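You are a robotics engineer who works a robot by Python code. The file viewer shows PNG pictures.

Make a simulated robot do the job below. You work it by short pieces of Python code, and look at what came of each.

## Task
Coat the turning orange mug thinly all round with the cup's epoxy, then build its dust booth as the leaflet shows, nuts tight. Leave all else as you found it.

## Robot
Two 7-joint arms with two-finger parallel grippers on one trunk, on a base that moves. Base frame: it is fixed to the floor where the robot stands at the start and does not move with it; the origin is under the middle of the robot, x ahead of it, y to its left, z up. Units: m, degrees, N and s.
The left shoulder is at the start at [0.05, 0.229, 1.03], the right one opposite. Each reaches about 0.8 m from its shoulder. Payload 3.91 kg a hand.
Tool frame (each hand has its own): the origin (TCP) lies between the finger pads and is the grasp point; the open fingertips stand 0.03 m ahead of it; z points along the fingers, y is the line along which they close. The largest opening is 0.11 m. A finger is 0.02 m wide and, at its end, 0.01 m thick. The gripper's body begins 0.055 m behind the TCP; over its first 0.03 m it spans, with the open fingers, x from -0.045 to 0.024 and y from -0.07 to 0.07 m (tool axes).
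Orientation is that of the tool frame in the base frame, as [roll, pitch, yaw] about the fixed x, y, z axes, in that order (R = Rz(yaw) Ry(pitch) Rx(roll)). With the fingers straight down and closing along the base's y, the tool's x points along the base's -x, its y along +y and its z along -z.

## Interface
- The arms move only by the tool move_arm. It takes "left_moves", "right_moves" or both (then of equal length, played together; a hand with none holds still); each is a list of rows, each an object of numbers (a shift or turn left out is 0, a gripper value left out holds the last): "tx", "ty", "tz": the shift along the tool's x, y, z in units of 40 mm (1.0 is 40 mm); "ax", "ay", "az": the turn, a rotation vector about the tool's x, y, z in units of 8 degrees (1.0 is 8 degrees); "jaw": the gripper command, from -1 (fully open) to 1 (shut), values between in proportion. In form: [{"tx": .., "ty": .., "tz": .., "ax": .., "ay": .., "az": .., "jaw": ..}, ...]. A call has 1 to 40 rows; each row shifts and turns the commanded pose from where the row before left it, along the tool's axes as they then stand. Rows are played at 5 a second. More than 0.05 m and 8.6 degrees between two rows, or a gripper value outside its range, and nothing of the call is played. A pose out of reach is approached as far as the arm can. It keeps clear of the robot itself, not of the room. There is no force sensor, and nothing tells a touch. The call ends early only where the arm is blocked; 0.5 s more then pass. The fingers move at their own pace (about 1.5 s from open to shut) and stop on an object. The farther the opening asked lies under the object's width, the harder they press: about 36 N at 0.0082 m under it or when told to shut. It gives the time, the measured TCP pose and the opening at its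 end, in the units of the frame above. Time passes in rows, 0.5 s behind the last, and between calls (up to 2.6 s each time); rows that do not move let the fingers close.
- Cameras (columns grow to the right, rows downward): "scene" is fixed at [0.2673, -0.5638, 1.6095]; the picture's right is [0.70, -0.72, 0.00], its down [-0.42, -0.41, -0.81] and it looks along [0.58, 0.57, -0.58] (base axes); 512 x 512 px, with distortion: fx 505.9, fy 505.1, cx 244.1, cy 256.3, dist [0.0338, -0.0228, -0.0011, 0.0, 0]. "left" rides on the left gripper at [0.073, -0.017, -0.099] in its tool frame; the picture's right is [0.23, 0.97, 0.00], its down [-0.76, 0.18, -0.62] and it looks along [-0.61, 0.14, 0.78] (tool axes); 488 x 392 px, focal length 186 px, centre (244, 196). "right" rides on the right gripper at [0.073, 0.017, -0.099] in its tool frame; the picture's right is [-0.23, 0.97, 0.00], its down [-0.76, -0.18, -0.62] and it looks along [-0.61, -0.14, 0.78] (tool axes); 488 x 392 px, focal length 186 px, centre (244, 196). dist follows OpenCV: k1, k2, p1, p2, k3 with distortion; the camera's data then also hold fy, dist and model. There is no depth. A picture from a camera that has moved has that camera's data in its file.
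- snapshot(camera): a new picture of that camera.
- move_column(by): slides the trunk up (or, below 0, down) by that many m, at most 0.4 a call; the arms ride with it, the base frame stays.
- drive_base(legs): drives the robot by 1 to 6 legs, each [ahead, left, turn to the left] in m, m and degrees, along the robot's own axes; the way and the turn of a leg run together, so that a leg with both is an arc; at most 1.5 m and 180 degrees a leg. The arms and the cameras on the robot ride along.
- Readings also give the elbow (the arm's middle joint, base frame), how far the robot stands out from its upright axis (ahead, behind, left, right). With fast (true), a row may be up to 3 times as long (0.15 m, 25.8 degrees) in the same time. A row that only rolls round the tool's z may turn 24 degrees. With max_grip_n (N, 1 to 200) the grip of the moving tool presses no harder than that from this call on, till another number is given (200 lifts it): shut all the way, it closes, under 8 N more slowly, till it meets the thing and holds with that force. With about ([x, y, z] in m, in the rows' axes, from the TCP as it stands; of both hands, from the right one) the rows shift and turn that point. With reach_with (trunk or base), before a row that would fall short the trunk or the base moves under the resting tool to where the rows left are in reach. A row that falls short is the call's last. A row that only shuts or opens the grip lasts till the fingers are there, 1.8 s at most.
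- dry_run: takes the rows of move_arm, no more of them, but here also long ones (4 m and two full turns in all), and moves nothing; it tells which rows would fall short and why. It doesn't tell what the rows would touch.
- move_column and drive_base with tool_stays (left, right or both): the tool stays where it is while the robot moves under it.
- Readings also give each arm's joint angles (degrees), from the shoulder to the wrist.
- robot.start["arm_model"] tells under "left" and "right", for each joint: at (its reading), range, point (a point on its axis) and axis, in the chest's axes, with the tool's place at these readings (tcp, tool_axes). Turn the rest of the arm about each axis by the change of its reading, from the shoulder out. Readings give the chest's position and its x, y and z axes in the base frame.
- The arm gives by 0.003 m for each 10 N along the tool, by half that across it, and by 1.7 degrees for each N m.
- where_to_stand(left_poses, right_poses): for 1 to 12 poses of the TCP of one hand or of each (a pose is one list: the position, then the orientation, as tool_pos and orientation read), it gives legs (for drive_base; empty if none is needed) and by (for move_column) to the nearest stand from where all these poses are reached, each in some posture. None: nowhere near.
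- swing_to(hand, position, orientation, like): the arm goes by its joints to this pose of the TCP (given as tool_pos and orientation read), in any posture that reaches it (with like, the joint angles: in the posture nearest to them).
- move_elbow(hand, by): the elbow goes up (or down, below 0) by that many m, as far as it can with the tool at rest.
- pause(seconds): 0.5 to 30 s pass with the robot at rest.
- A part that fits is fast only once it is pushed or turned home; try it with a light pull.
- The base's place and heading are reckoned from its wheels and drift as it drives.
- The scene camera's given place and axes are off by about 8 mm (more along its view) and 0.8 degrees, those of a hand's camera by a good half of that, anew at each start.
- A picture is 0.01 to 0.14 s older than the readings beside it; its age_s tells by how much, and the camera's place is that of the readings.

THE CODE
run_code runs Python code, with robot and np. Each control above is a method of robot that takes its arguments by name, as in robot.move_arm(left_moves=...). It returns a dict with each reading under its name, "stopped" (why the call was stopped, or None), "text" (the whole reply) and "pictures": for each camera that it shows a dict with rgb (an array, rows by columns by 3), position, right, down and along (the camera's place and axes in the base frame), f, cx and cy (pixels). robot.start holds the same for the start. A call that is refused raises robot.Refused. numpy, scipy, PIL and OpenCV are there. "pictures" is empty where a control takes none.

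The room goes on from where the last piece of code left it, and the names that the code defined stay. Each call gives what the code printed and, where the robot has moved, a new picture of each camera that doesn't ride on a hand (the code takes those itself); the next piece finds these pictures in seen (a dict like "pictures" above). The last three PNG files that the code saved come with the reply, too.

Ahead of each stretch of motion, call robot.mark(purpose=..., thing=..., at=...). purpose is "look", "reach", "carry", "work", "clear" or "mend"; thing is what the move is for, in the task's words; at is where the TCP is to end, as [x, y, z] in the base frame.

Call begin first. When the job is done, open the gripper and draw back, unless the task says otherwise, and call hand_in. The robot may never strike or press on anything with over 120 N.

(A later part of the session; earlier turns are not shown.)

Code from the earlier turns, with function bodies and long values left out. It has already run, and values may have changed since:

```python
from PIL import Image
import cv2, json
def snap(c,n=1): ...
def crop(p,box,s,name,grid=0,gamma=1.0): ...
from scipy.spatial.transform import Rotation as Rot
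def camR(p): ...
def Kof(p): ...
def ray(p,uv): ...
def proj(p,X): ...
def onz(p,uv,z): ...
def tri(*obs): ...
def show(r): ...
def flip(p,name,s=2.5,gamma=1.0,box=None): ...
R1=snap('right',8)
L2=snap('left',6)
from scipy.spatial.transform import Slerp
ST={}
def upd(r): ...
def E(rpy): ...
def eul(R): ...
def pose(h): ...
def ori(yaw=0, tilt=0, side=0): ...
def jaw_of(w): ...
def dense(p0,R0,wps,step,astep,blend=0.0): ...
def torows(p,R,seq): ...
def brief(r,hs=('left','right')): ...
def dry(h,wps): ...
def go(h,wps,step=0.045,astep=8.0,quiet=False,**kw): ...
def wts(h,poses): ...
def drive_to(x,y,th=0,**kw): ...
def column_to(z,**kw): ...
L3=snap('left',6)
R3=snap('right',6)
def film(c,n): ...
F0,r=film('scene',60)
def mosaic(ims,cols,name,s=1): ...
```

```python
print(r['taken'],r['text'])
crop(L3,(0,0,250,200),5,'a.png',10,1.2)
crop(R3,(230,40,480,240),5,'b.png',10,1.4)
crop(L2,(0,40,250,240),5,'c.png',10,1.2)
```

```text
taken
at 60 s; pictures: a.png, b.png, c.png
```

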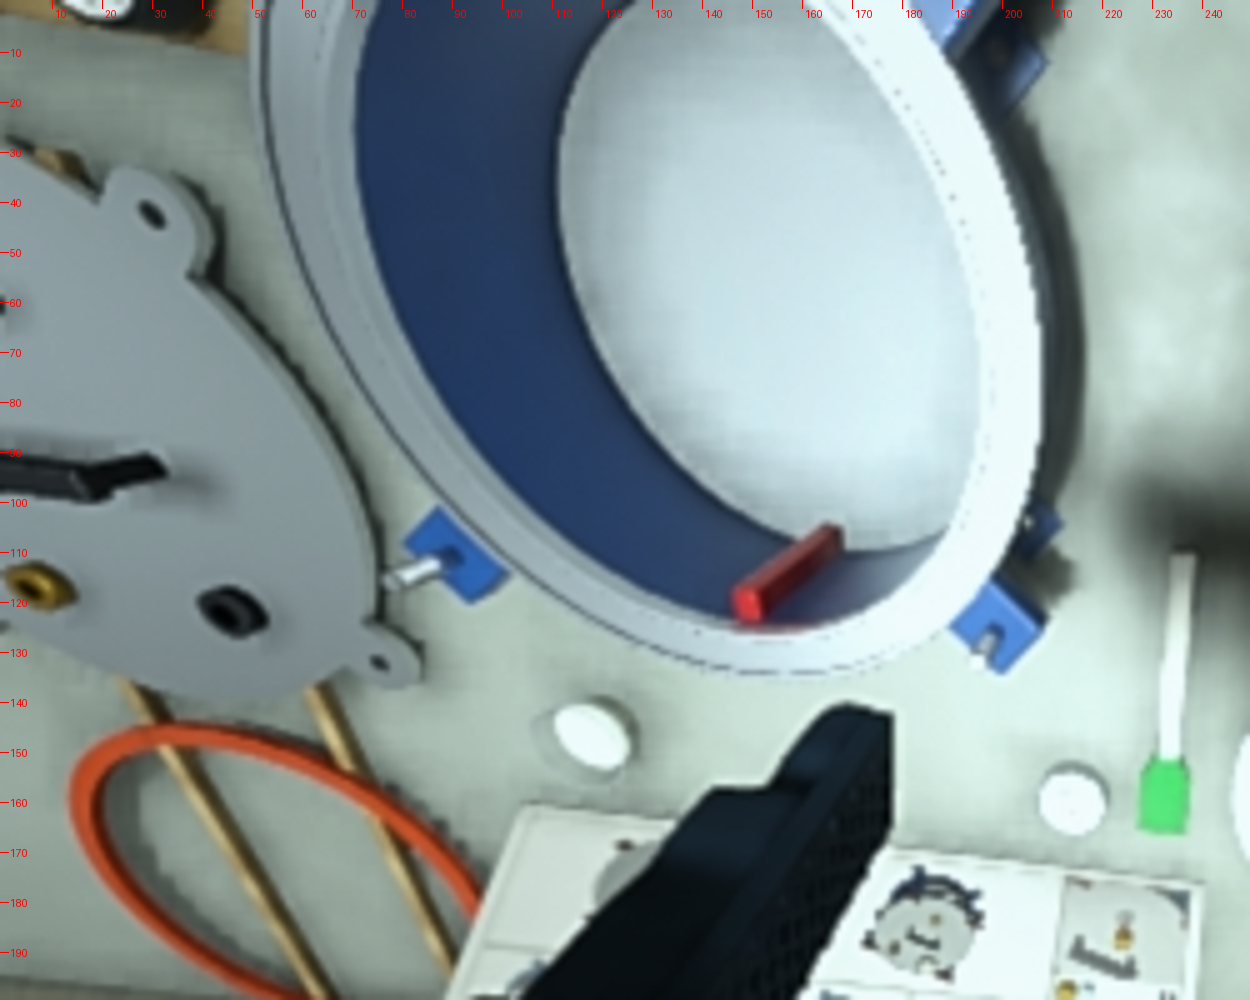

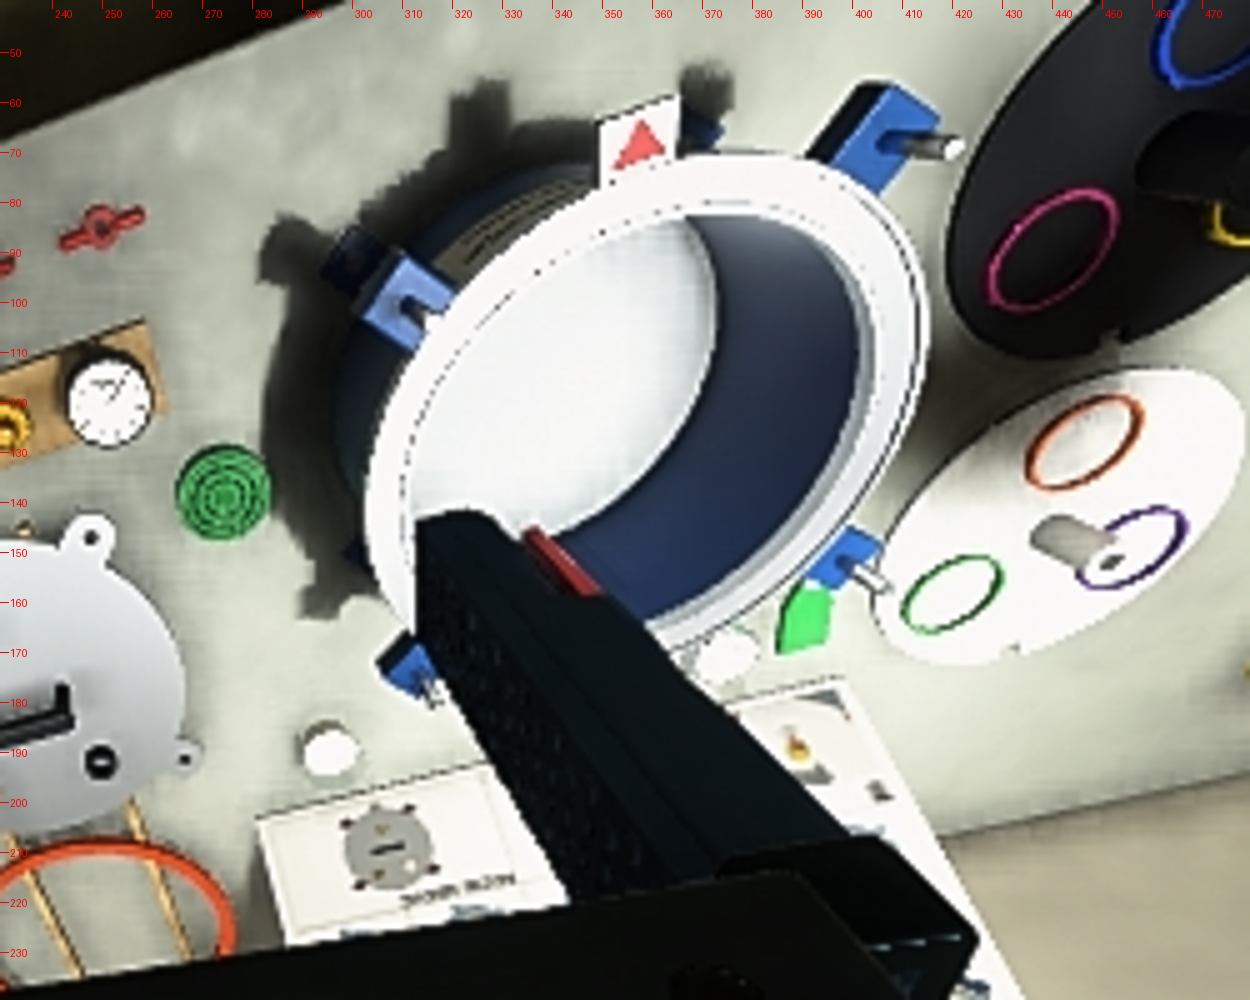

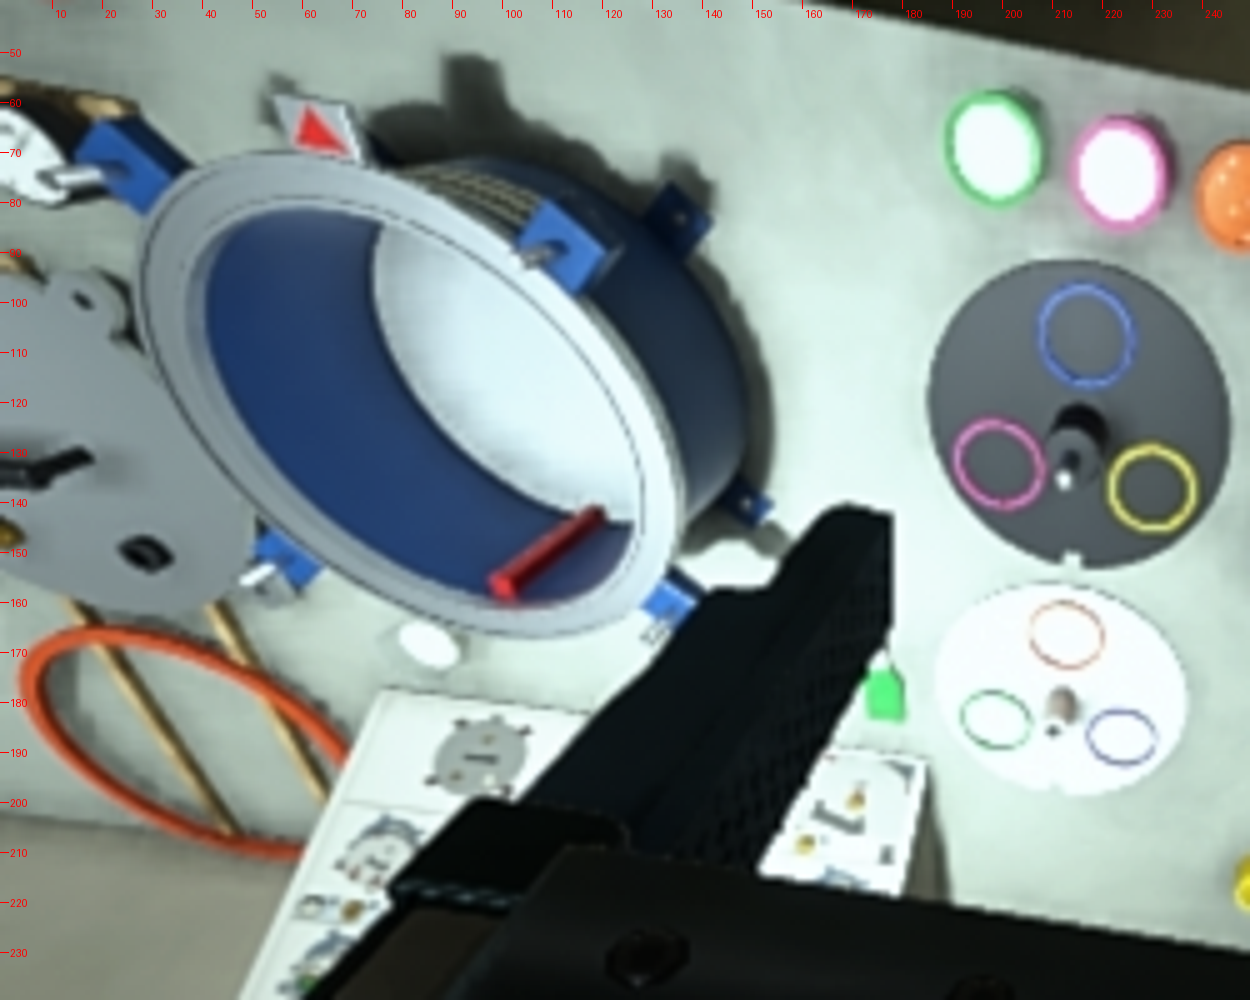

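```python
for nm,obs in [('studBL',[(L3,(195,131.5)),(R3,(406,157))]),('studBR',[(L3,(78,115.5)),(R3,(316.5,179))]),('lugBL corner',[(L3,(208,125)),(R3,(405.5,149))]),('lugBR corner',[(L3,(80,107.5)),(R3,(304.7,172))]),
 ('studFL',[(L2,(104.5,92)),(R3,(420,69))]),('leafR',[(L3,(104,160.5)),(R3,(281,203))]),('leafL',[(L3,(240,176)),(R3,(398,174.5))]),('leaftop',[(L3,(64,264)),(L2,(40,258))]),('greypost',[(L3,(311,84)),(L2,(212,135))]),('whitepost',[(L3,(281,165)),(R3,(452,152))]),('redbar',[(L3,(149,120.5)),(L2,(100,156.5))]),('lidhandle',[(L3,(17,97)),(R3,(243,183))]),('lidlug',[(L3,(75,132)),(R3,(266.3,191))])]:
    print(nm,tri(*obs))
for uv in [(50,20),(208,85),(157,134),(100,110),(190,25)]: print(onz(L3,uv,0.92))
```

```text
studBL (array([ 1.0115, -1.202 ,  0.9552]), [array([-0.3,  0.8]), array([ 0.2, -0.7])])
studBR (array([ 1.0277, -1.4113,  0.9539]), [array([-0.1,  0.2]), array([ 0. , -0.1])])
lugBL corner (array([ 1.0074, -1.1834,  0.9229]), [array([-0.8,  1.7]), array([ 0.5, -1.5])])
lugBR corner (array([ 1.0268, -1.432 ,  0.9147]), [array([ 0.1, -0.5]), array([-0. ,  0.4])])
studFL (array([ 0.8252, -1.2299,  0.9574]), [array([0., 0.]), array([ 0., -0.])])
leafR (array([ 1.2324, -1.503 ,  0.7906]), [array([-0.4,  0.8]), array([ 0. , -0.7])])
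leafL (array([ 1.1946, -1.0791,  0.7929]), [array([-0.4,  0.9]), array([ 0.2, -0.9])])
leaftop (array([ 1.3861, -1.4896,  1.0487]), [array([-0.1,  0.1]), array([ 0. , -0.1])])
greypost (array([ 0.8919, -0.9978,  0.8864]), [array([-0.2, -0.8]), array([0.3, 0.5])])
whitepost (array([ 1.1048, -0.9784,  0.8401]), [array([-0.9,  1.5]), array([ 0.7, -1.7])])
redbar (array([ 1.0241, -1.3038,  0.9125]), [array([-0.4, -0.4]), array([0.3, 0.3])])
lidhandle (array([ 1.0667, -1.6204,  0.8422]), [array([-0.5,  0.9]), array([ 0. , -0.7])])
lidlug (array([ 1.1471, -1.5503,  0.8043]), [array([-0.5,  1. ]), array([ 0. , -0.8])])
[ 0.8997 -1.4338  0.92  ]
[ 0.9332 -1.1897  0.92  ]
[ 1.047 -1.286  0.92 ]
[ 1.022  -1.3918  0.92  ]
[ 0.8587 -1.2249  0.92  ]
at 60 s; pictures: none, as the robot has not moved
```

```python
UP0=E([180,0,0])
def G(yaw=0,tilt=0,side=0):
    # camera on the far/top side; fingers lean by tilt toward azimuth yaw; side>0: fingers lean to the left (wrist to the right)
    return Rot.from_euler('z',yaw,degrees=True)*Rot.from_euler('x',side,degrees=True)*Rot.from_euler('y',-tilt,degrees=True)*UP0
def fine(p,R,wps):
    P=[np.array(p,float)];Rs=[R];J=[None];V=[1]
    for w in wps:
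        q=np.array(w[0],float) if w[0] is not None else P[-1]; Q=w[1] if len(w)>1 and w[1] is not None else Rs[-1]
        P.append(q);Rs.append(Q);J.append(w[2] if len(w)>2 else None)
    return P,Rs,J
def resample(seq,p,R,n):
    P=np.array([p]+[s[0] for s in seq]); Rs=Rot.concatenate([R]+[s[1] for s in seq]); m=len(seq)
    sl=Slerp(np.arange(m+1),Rs); out=[]
    for i in range(1,n+1):
        u=m*i/n; out.append((np.array([np.interp(u,np.arange(m+1),P[:,k]) for k in range(3)]),sl(u),seq[min(m-1,int(np.ceil(u-1e-9))-1)][2]))
    return out
def go2(lw,rw,step=0.045,astep=8.0,dryrun=False,**kw):
    pl,Rl=pose('left');pr,Rr=pose('right')
    a=dense(pl,Rl,lw,step,astep);b=dense(pr,Rr,rw,step,astep);n=max(len(a),len(b))
    a=torows(pl,Rl,resample(a,pl,Rl,n));b=torows(pr,Rr,resample(b,pr,Rr,n))
    if dryrun: print(robot.dry_run(left_moves=a,right_moves=b)['text']); return
    for i in range(0,n,40):
        r=upd(robot.move_arm(left_moves=a[i:i+40],right_moves=b[i:i+40],**kw))
        if r['stopped']: print(r['text'][:500]); break
    brief(r); return r
LOG=[]
def hsnap(h,n=4):
    p=snap(h,n); p['hand']=h; p['tp'],p['tR']=pose(h); p['base']=list(ST['robot x, y, heading']); p['open']=ST[h+'_opening']; LOG.append(p); p['id']=len(LOG)-1; return p
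lw=[([0.93,-1.10,1.16],G(-90,0),jaw_of(0.05)),([0.93,-1.09,1.10],G(-5,5))]
rw=[([0.86,-1.55,1.21],G(110,0)),([0.92,-1.55,1.15],G(45,5))]
go2(lw,rw,dryrun=True)
```

```text
every row is in reach
at 62 s; pictures: scene
```

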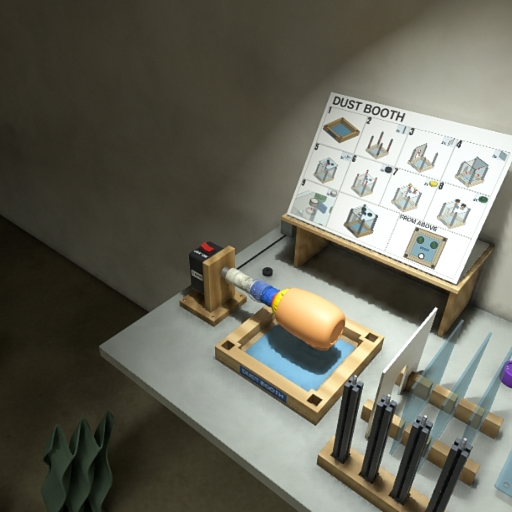

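```python
robot.mark(purpose='reach',thing='spatula and epoxy cup',at=[0.93,-1.09,1.10])
go2(lw,rw)
L4=hsnap('left');R4=hsnap('right')
flip(L4,'a.png');flip(R4,'b.png')
```

```text
t=67.7 stop=None base=[0.4157, -1.2887, -0.7] cz=1.130
  left [0.9307, -1.0906, 1.0993] [180.0, -5.2, -5.0] open=0.0497 q=[130.1, 35.0, -121.7, 85.7, -60.9, 83.1, 36.6] elb=[0.6784, -0.9022, 1.2934]
  right [0.9213, -1.551, 1.1505] [-179.8, -5.1, 45.1] open=0.1099 q=[136.1, 38.2, -124.4, 79.5, -54.4, 89.6, -13.8] elb=[0.6475, -1.7027, 1.3026]
at 69 s; pictures: scene, a.png, b.png
```

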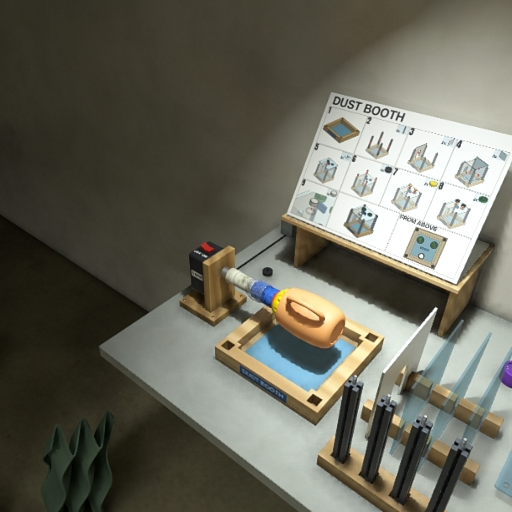

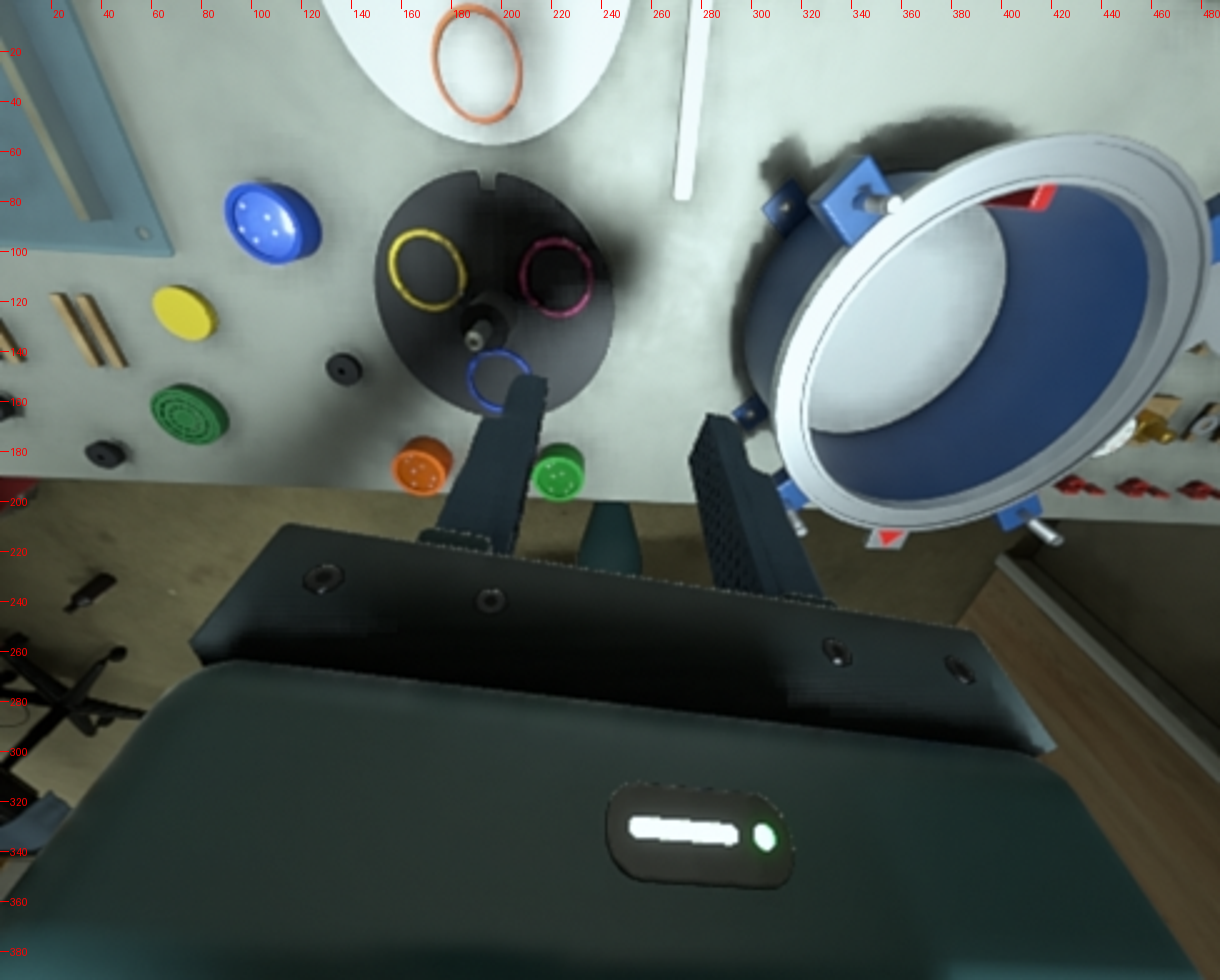

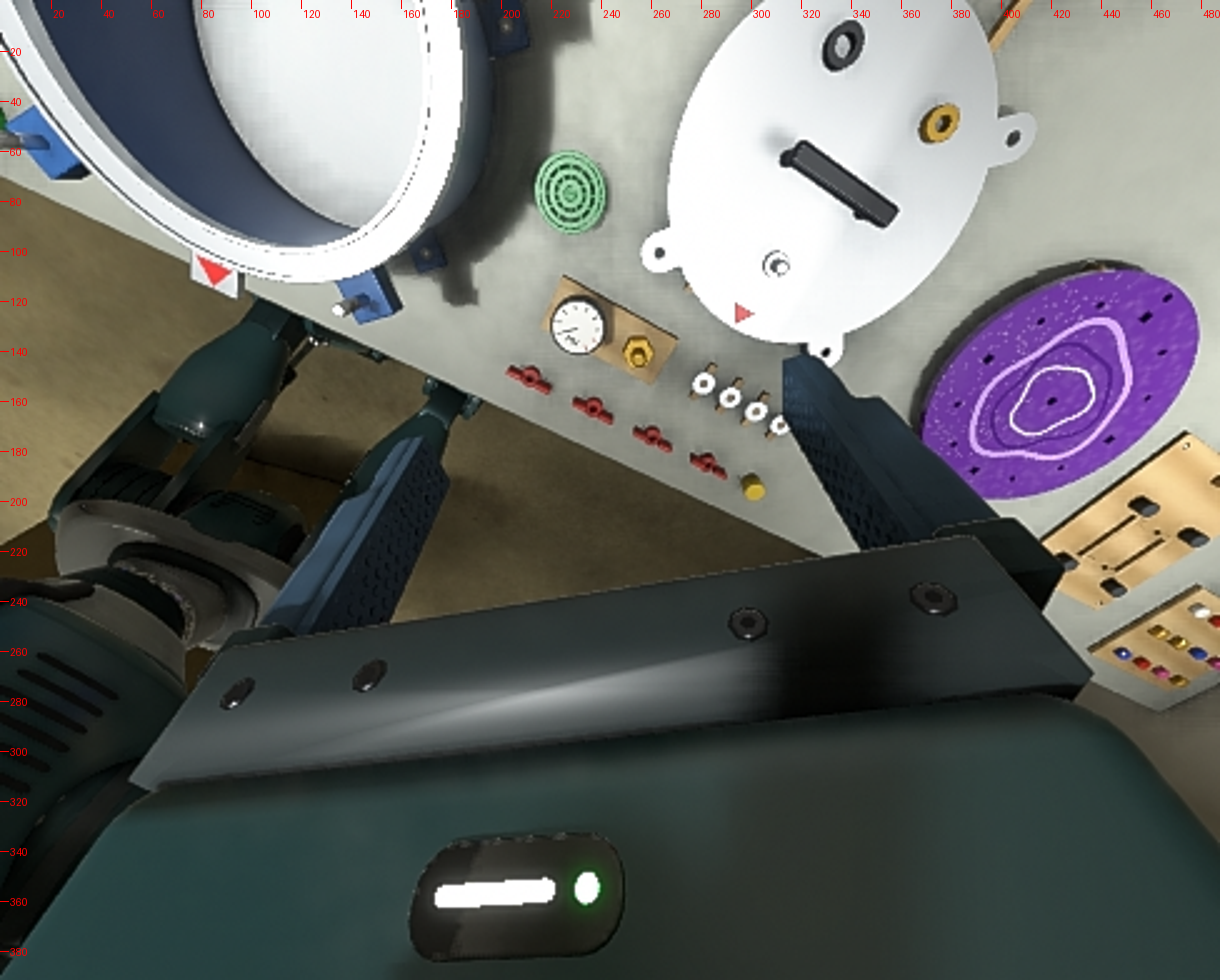

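```python
lw=[([0.985,-1.10,0.94],G(7,42,-13),jaw_of(0.04))]
rw=[([1.085,-1.525,0.96],G(45,55),jaw_of(0.085))]
go2(lw,rw,dryrun=True)
go2(lw,rw)
L5=hsnap('left');R5=hsnap('right')
flip(L5,'a.png');flip(R5,'b.png')
```

```text
every row is in reach
t=74.1 stop=None base=[0.4157, -1.2887, -0.7] cz=1.130
  left [0.9843, -1.1001, 0.9385] [162.9, -40.8, 18.3] open=0.0398 q=[108.2, 45.1, -123.3, 107.9, -130.5, 47.3, 97.2] elb=[0.6935, -0.859, 1.1906]
  right [1.0836, -1.5239, 0.9595] [-179.8, -55.0, 44.8] open=0.0852 q=[90.9, 44.9, -103.5, 68.9, -47.6, 30.6, -46.0] elb=[0.6966, -1.7287, 1.1244]
at 76 s; pictures: scene, a.png, b.png
```

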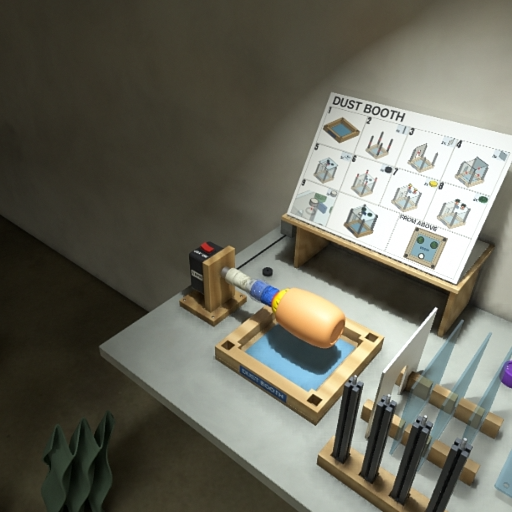

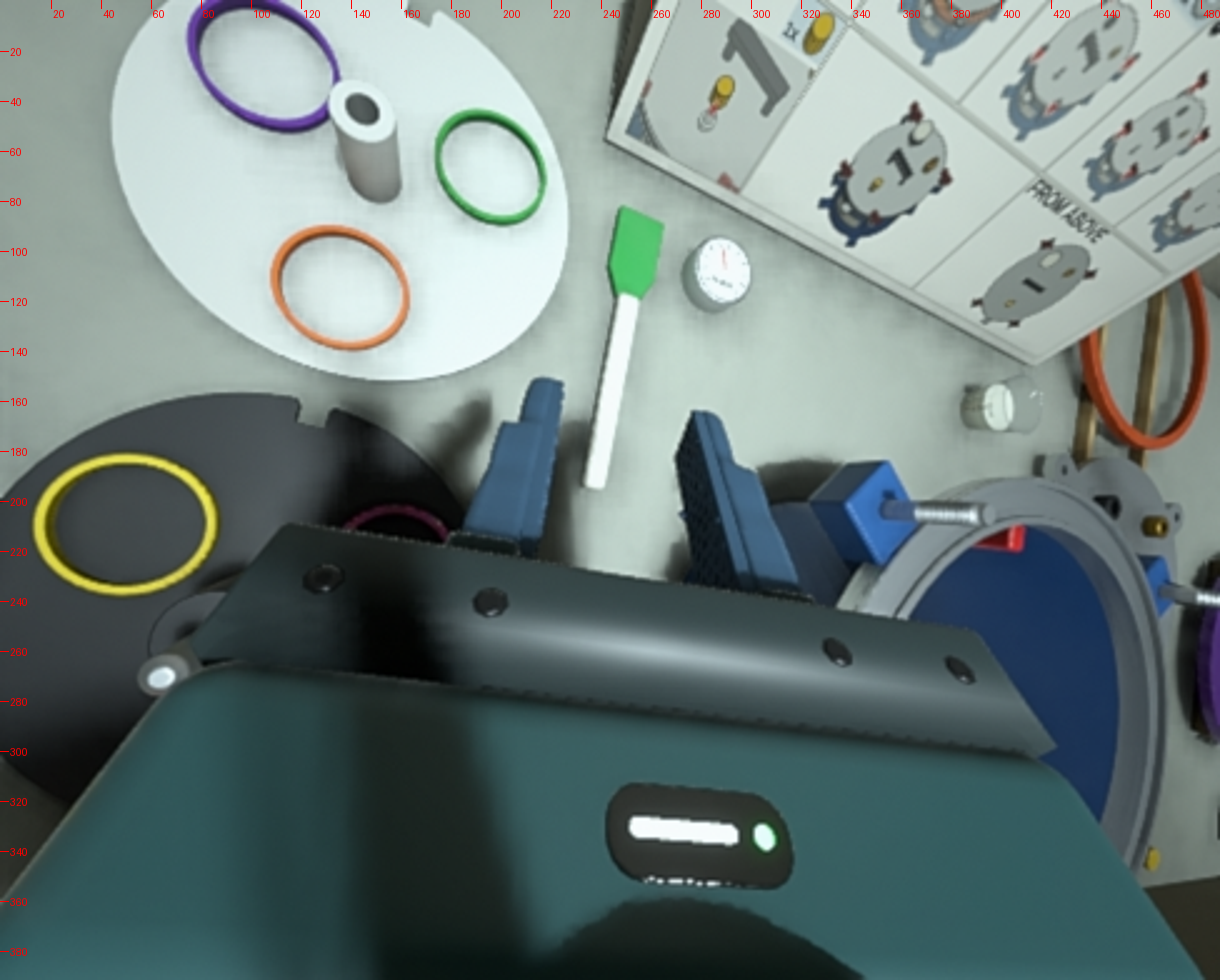

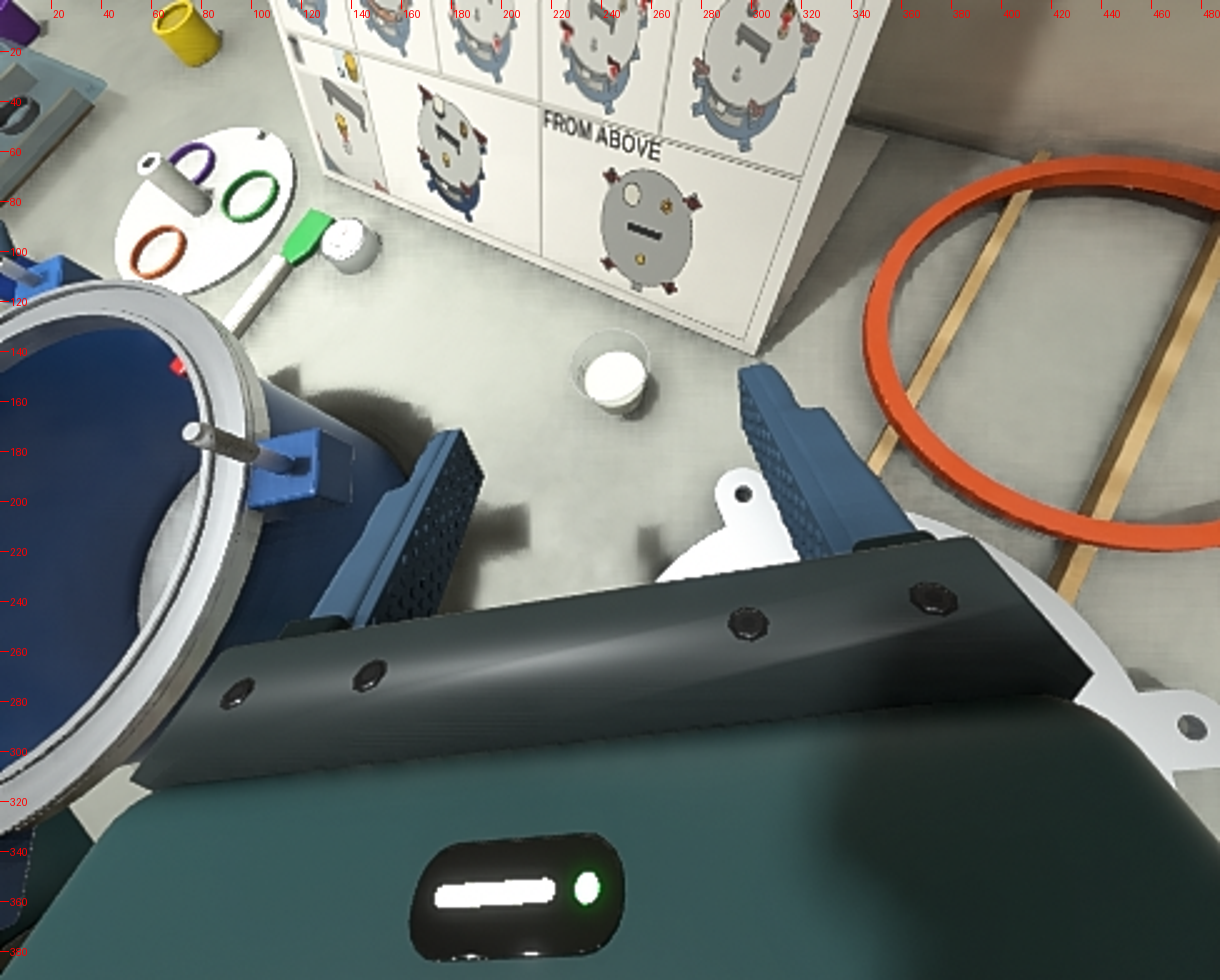

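```python
from scipy.optimize import least_squares
from scipy import ndimage as ndi
L3['hand']='left';R3['hand']='right'
CAL={'left':np.zeros(6),'right':np.zeros(6),'scene':np.zeros(6)}
def cal(p,c=None):
    h=p.get('hand','scene'); c=CAL[h] if c is None else c
    q=dict(p); R=camR(p); U,_,Vt=np.linalg.svd(R); R=U@Vt
    R2=R@Rot.from_rotvec(c[3:]).as_matrix()
    q['position']=np.array(p['position'])+R@c[:3]; q['right'],q['down'],q['along']=R2.T; return q
def ortho(p,c,half,res,axes=None):
    g=np.arange(-half,half+res/2,res); U,V=np.meshgrid(g,g)
    e1,e2=(np.array([0,-1.,0]),np.array([-1.,0,0])) if axes is None else axes
    X=np.array(c)+U[...,None]*e1+V[...,None]*e2
    uv=proj(p,X.reshape(-1,3)).reshape(U.shape+(2,)).astype(np.float32)
    return cv2.remap(p['rgb'],uv[...,0],uv[...,1],cv2.INTER_CUBIC,borderValue=(0,0,0)),uv
VW={'L3':L3,'L4':L4,'L5':L5,'R3':R3,'R4':R4,'R5':R5}
pts={'orange':(L5,(135.5,114),0.795),'greenr':(L5,(195.5,66),0.795),'purple':(L3,(292,168.5),0.795),'pink':(L4,(221,110),0.795),'yellowr':(L4,(170,107),0.795),'hygro':(L5,(288,107),0.805),'blade':(L5,(254,100),0.79),'hend':(L5,(238,192),0.79),'cap2':(R4,(228,76),0.79),'lug1':(R4,(263,100),0.805),'lug2':(R5,(296.5,196.5),0.805),'lug3':(R4,(405,55),0.805),'lidport':(R4,(336.5,18),0.81),'gauge':(R4,(231,129.5),0.83),'wing':(R4,(211.5,150.5),0.795),'wing3':(R4,(260.5,174),0.795),'nutC':(L4,(137,147),0.795),'cap1':(L4,(75,165),0.79),'yel1':(L4,(73,124.5),0.79),'bluepot':(L4,(105,89),0.815),'tri':(R4,(85,108),0.925),'leafR':(R5,(301,141),0.79),'leafL':(L5,(242,56),0.79),'clock':(R4,(420,160),0.80)}
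PX={k:onz(p,uv,z) for k,(p,uv,z) in pts.items()}
ims=[]
for v in VW:
    for k in PX: ims.append(ortho(VW[v],PX[k],0.035,0.0007)[0])
n=len(PX)
mosaic([ims[i*n+j] for i in range(6) for j in range(12)],12,'a.png'); mosaic([ims[i*n+j] for i in range(6) for j in range(12,24)],12,'b.png')
print(list(PX))
```

```text
['orange', 'greenr', 'purple', 'pink', 'yellowr', 'hygro', 'blade', 'hend', 'cap2', 'lug1', 'lug2', 'lug3', 'lidport', 'gauge', 'wing', 'wing3', 'nutC', 'cap1', 'yel1', 'bluepot', 'tri', 'leafR', 'leafL', 'clock']
at 76 s; pictures: a.png, b.png
```

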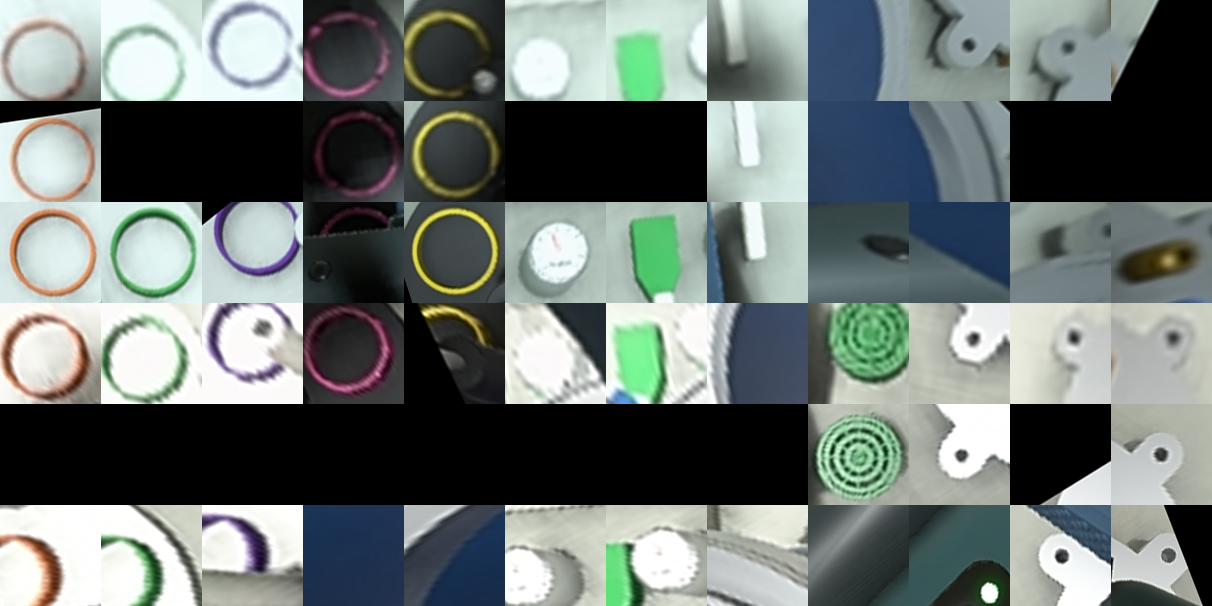

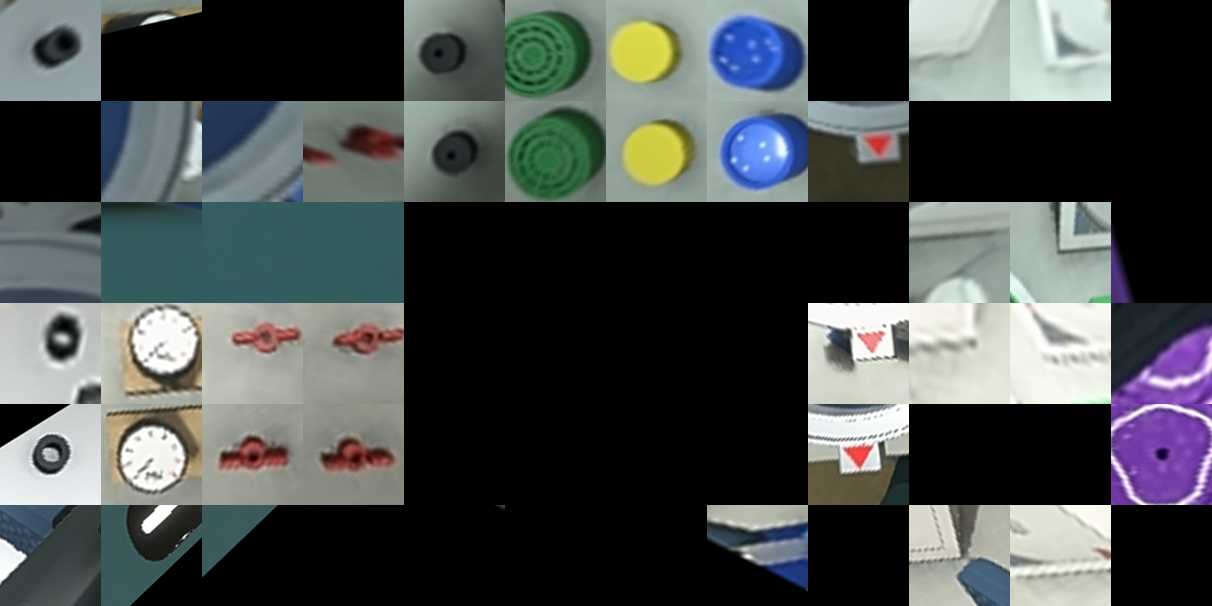

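```python
keys=list(PX); vn=list(VW)
A={'orange':[(44,60),(53,160),(53,253),(45,356)],'greenr':[(143,66),(153,253),(145,359)],'purple':[(250,44),(251,338)],'pink':[(347,54),(356,154),(348,350)],'yellowr':[(447,53),(456,154),(455,251)],'hygro':[(541,70),(559,252),(524,579)],'hend':[(737,64),(750,165),(756,258)],'cap2':[(871,338),(859,457)],'lug1':[(969,45),(973,338),(961,455)],'lug2':[(1067,47),(1074,337),(1061,556)],'lug3':[(1173,337),(1161,455),(1169,555)],
'lidport':[(63,338),(51,454)],'gauge':[(164,340),(153,457)],'wing':[(265,337),(253,454)],'nutC':[(438,53),(452,155)],'cap1':[(534,55),(547,159)],'yel1':[(641,52),(655,154)],'tri':[(878,145),(872,341),(859,456)]}
OBS={}
for k,l in A.items():
    OBS[k]=[]
    for x,y in l:
        v=vn[y//101]; _,uv=ortho(VW[v],PX[k],0.035,0.0007); OBS[k].append((VW[v],uv[y%101,x%101].astype(float)))
OBS['leafR']=[(L3,(104,160.5)),(R3,(281,203)),(R5,(301,141)),(L5,(413,145))]
OBS['leafL']=[(L3,(240,176)),(R3,(398,174.5)),(L5,(242,56)),(R5,(129,69.5))]
def fproj(p,X):
    Xc=(np.atleast_2d(X)-p['position'])@camR(p)
    if 'dist' in p: return proj(p,X)
    return Xc[:,:2]/Xc[:,2:]*p['f']+[p['cx'],p['cy']]
def BA(OBS,hs=('left','right'),extra=None):
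    ks=list(OBS); X0=[tri(*[(cal(p),uv) for p,uv in OBS[k]])[0] for k in ks]
    ims={id(p):p for k in ks for p,_ in OBS[k]}
    def f(x):
        C={h:x[6*i:6*i+6] for i,h in enumerate(hs)}; X=x[6*len(hs):].reshape(-1,3)
        cp={i:cal(p,C.get(p.get('hand','scene'))) for i,p in ims.items()}
        r=[(fproj(cp[id(p)],X[j])[0]-uv)/0.5 for j,k in enumerate(ks) for p,uv in OBS[k]]
        r+=[C[h]/np.array([.004]*3+[.008]*3) for h in hs]
        if extra: r+=extra(C)
        return np.concatenate(r)
    s=least_squares(f,np.concatenate([CAL[h] for h in hs]+X0),loss='soft_l1',x_scale=0.001)
    cov=np.linalg.inv(s.jac.T@s.jac)
    for i,h in enumerate(hs):
        CAL[h]=s.x[6*i:6*i+6]; sd=np.sqrt(np.diag(cov))[6*i:6*i+6]; print(h,CAL[h][:3]*1000,np.degrees(CAL[h][3:]),'sd',sd[:3]*1000,np.degrees(sd[3:]))
    return {k:s.x[6*len(hs)+3*j:6*len(hs)+3*j+3] for j,k in enumerate(ks)}
XX=BA(OBS)
def T(*obs): return tri(*[(cal(p),uv) for p,uv in obs])
def Z(p,uv,z): return onz(cal(p),uv,z)
for k in OBS: print(k,*T(*OBS[k]))
crop(L5,(200,70,320,210),8,'a.png',10); crop(R5,(215,120,285,180),14,'b.png',10,1.5); crop(L5,(370,135,430,185),14,'c.png',10)
```

```text
left [-1.3282  1.7635 -4.2447] [-0.3253 -0.319   0.0316] sd [1.144  1.0976 1.1999] [0.1621 0.1263 0.0942]
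right [ 3.0084 -1.0979 -1.1555] [0.0686 0.1218 0.2642] sd [1.3951 1.1452 1.4605] [0.1228 0.141  0.0913]
orange [ 1.0462 -0.988   0.8092] [array([ 0.2, -0.3]), array([ 0.4, -0.6]), array([-0.1, -0.1]), array([0.1, 0. ])]
greenr [ 1.1382 -1.0307  0.8075] [array([-0. ,  0.1]), array([ 0.1, -0. ]), array([ 0. , -0.1])]
purple [ 1.1292 -0.9299  0.809 ] [array([ 0., -0.]), array([-0.,  0.])]
pink [ 0.9277 -1.0467  0.8084] [array([ 0.3, -0.2]), array([ 0.4, -0.3]), array([ 0.1, -0. ])]
yellowr [ 0.92   -0.9488  0.8131] [array([ 0.2, -0. ]), array([ 0.4, -0.1]), array([-0.5, -0.1])]
hygro [ 1.1453 -1.1724  0.816 ] [array([-0.3,  0.2]), array([-0.9,  1.1]), array([-0.2, -0.8])]
hend [ 0.9938 -1.1327  0.8128] [array([-0. ,  0.2]), array([ 0.2, -0.1]), array([-0.3,  0.3])]
cap2 [ 0.9538 -1.4883  0.8055] [array([-0.,  0.]), array([-0., -0.])]
lug1 [ 0.957  -1.573   0.8189] [array([0.4, 0.6]), array([ 0., -0.]), array([-0.1,  0.5])]
lug2 [ 1.1408 -1.5452  0.8185] [array([-0.2, -0. ]), array([ 0. , -0.1]), array([ 0.2, -0.4])]
lug3 [ 1.1562 -1.75    0.8209] [array([0. , 0.1]), array([0. , 0.5]), array([-0.9, -0.6])]
lidport [ 1.1266 -1.6057  0.8214] [array([ 0.1, -0. ]), array([0.1, 0.1])]
gauge [ 0.8745 -1.5443  0.841 ] [array([-0.,  0.]), array([-0., -0.])]
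wing [ 0.7975 -1.5298  0.8056] [array([ 0., -0.]), array([0., 0.])]
nutC [ 0.8305 -0.8702  0.8172] [array([-0.3, -0.1]), array([-0.3,  0. ])]
cap1 [ 0.7665 -0.7226  0.8169] [array([0., 0.]), array([ 0., -0.])]
yel1 [ 0.86   -0.7501  0.8126] [array([-0.2, -0.1]), array([-0.4, -0. ])]
tri [ 0.8015 -1.3233  0.9329] [array([ 0.3, -0.8]), array([ 0.1, -0.2]), array([-0.5,  0.7])]
leafR [ 1.2256 -1.4997  0.8045] [array([0.5, 0. ]), array([-0. ,  0.5]), array([ 0.1, -0.3]), array([-0.5,  1. ])]
leafL [ 1.1898 -1.0828  0.8054] [array([0.2, 0.1]), array([-0.2, -0. ]), array([0.2, 0.1]), array([-0.1, -0.1])]
at 76 s; pictures: a.png, b.png, c.png
```

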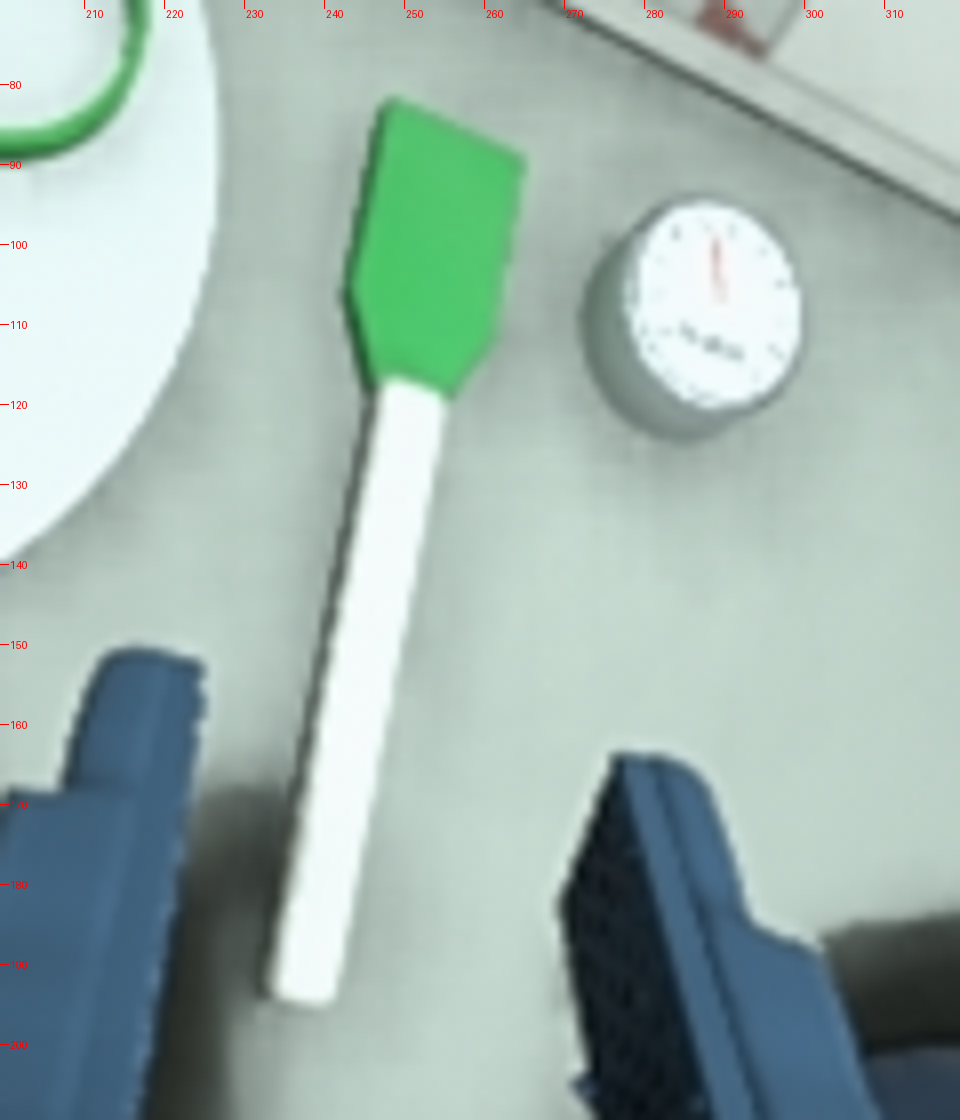

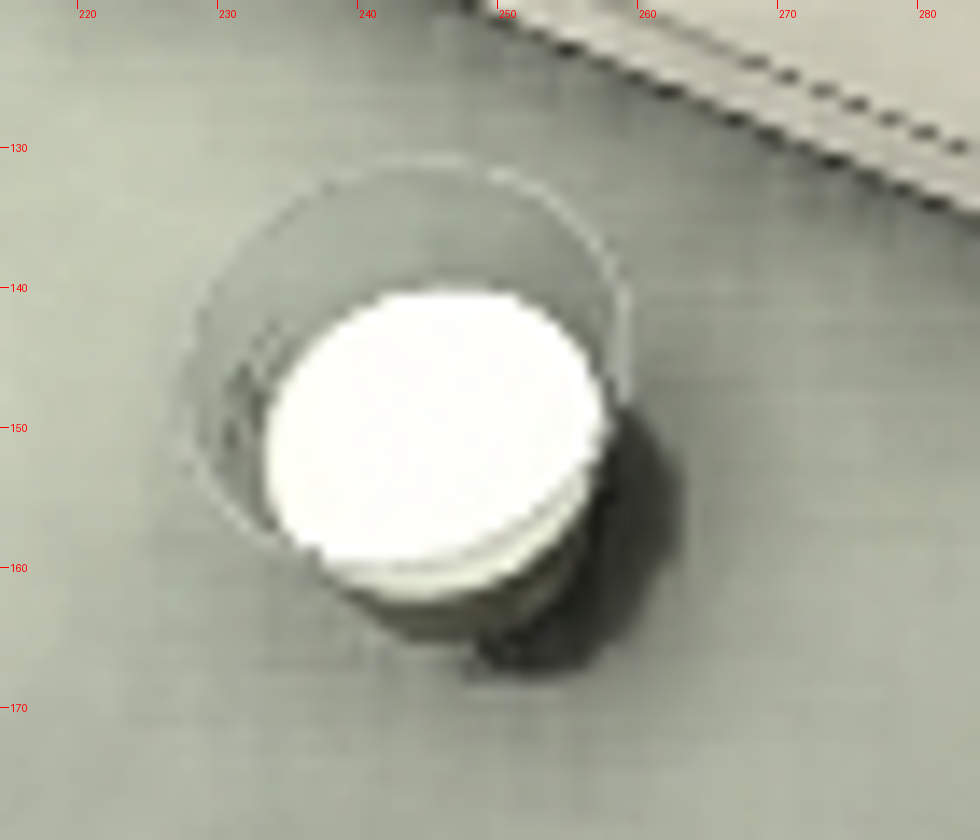

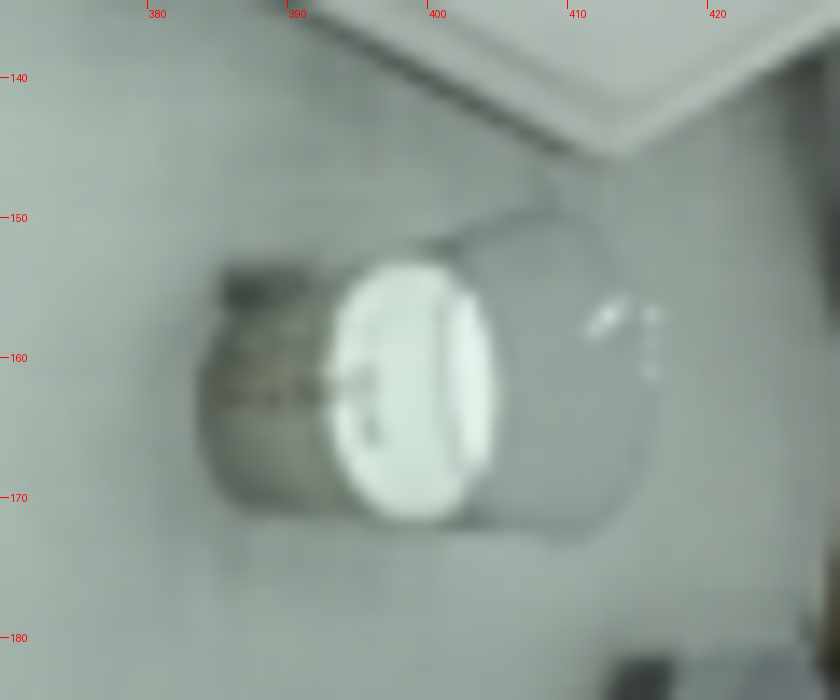

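```python
from PIL import ImageDraw
def overlay(p,box,s,name,curves=(),pts=(),gamma=1.0,grid=10):
    crop(p,box,s,name,grid,gamma); im=Image.open(name); d=ImageDraw.Draw(im); q=cal(p)
    f=lambda X:[tuple(u) for u in (proj(q,X)+.5-np.array(box[:2]))*s]
    for i,c in enumerate(curves): d.line(f(np.array(c)),fill=[(255,0,0),(0,120,255),(255,0,255),(0,200,0)][i%4],width=1)
    for X in pts:
        (x,y),=f(X); d.line([(x-6,y),(x+6,y)],fill=(255,0,0)); d.line([(x,y-6),(x,y+6)],fill=(255,0,0))
    im.save(name)
def circ(c,r,e1=(1,0,0),e2=(0,1,0),n=48):
    t=np.linspace(0,2*np.pi,n+1)[:,None]; return np.array(c)+r*(np.cos(t)*np.array(e1)+np.sin(t)*np.array(e2))
rim,e=T((R5,(243.2,145.2)),(L5,(408.7,161.3)));print(rim,e)
liq,e=T((R5,(245.5,151)),(L5,(398.8,162.3)));print(liq,e)
cs=[circ(rim,0.022),circ(liq,0.018),circ([liq[0],liq[1],0.80],0.016)]
overlay(R5,(215,120,285,180),12,'b.png',cs,gamma=1.5); overlay(L5,(370,135,430,185),12,'c.png',cs)
print('tipL',T((L5,(248.3,81.6)),(R5,(123.5,82.5)),(L3,(236.7,166.3))))
print('tipR',T((L5,(265,89)),(R5,(133.5,85.5)),(L3,(227,165))))
print('neck',T((L5,(251,117.3)),(R5,(114,102.5)),(L3,(233.3,151.2))))
for uv in [(233.3,194.3),(241,195),(247,116.5),(255,119)]: print(Z(L5,uv,0.811))
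crop(R5,(80,70,160,140),12,'a.png',10)
```

```text
[ 1.1596 -1.4407  0.8367] [array([ 0. , -0.1]), array([-0.,  0.])]
[ 1.1602 -1.4408  0.8195] [array([ 0.1, -0.4]), array([-0.1,  0.3])]
tipL (array([ 1.1568, -1.1014,  0.8073]), [array([-0.6,  0.4]), array([-0.2, -0. ]), array([-0.3,  0.2])])
tipR (array([ 1.1615, -1.1304,  0.8055]), [array([-0.1,  0.6]), array([-0.1,  0.8]), array([0. , 0.8])])
neck (array([ 1.1089, -1.1209,  0.8073]), [array([-0.6,  0.4]), array([-0.1, -0.2]), array([-0.3,  0.1])])
[ 0.9933 -1.1285  0.811 ]
[ 0.9959 -1.1397  0.811 ]
[ 1.1061 -1.1146  0.811 ]
[ 1.1083 -1.1271  0.811 ]
at 76 s; pictures: b.png, c.png, a.png
```

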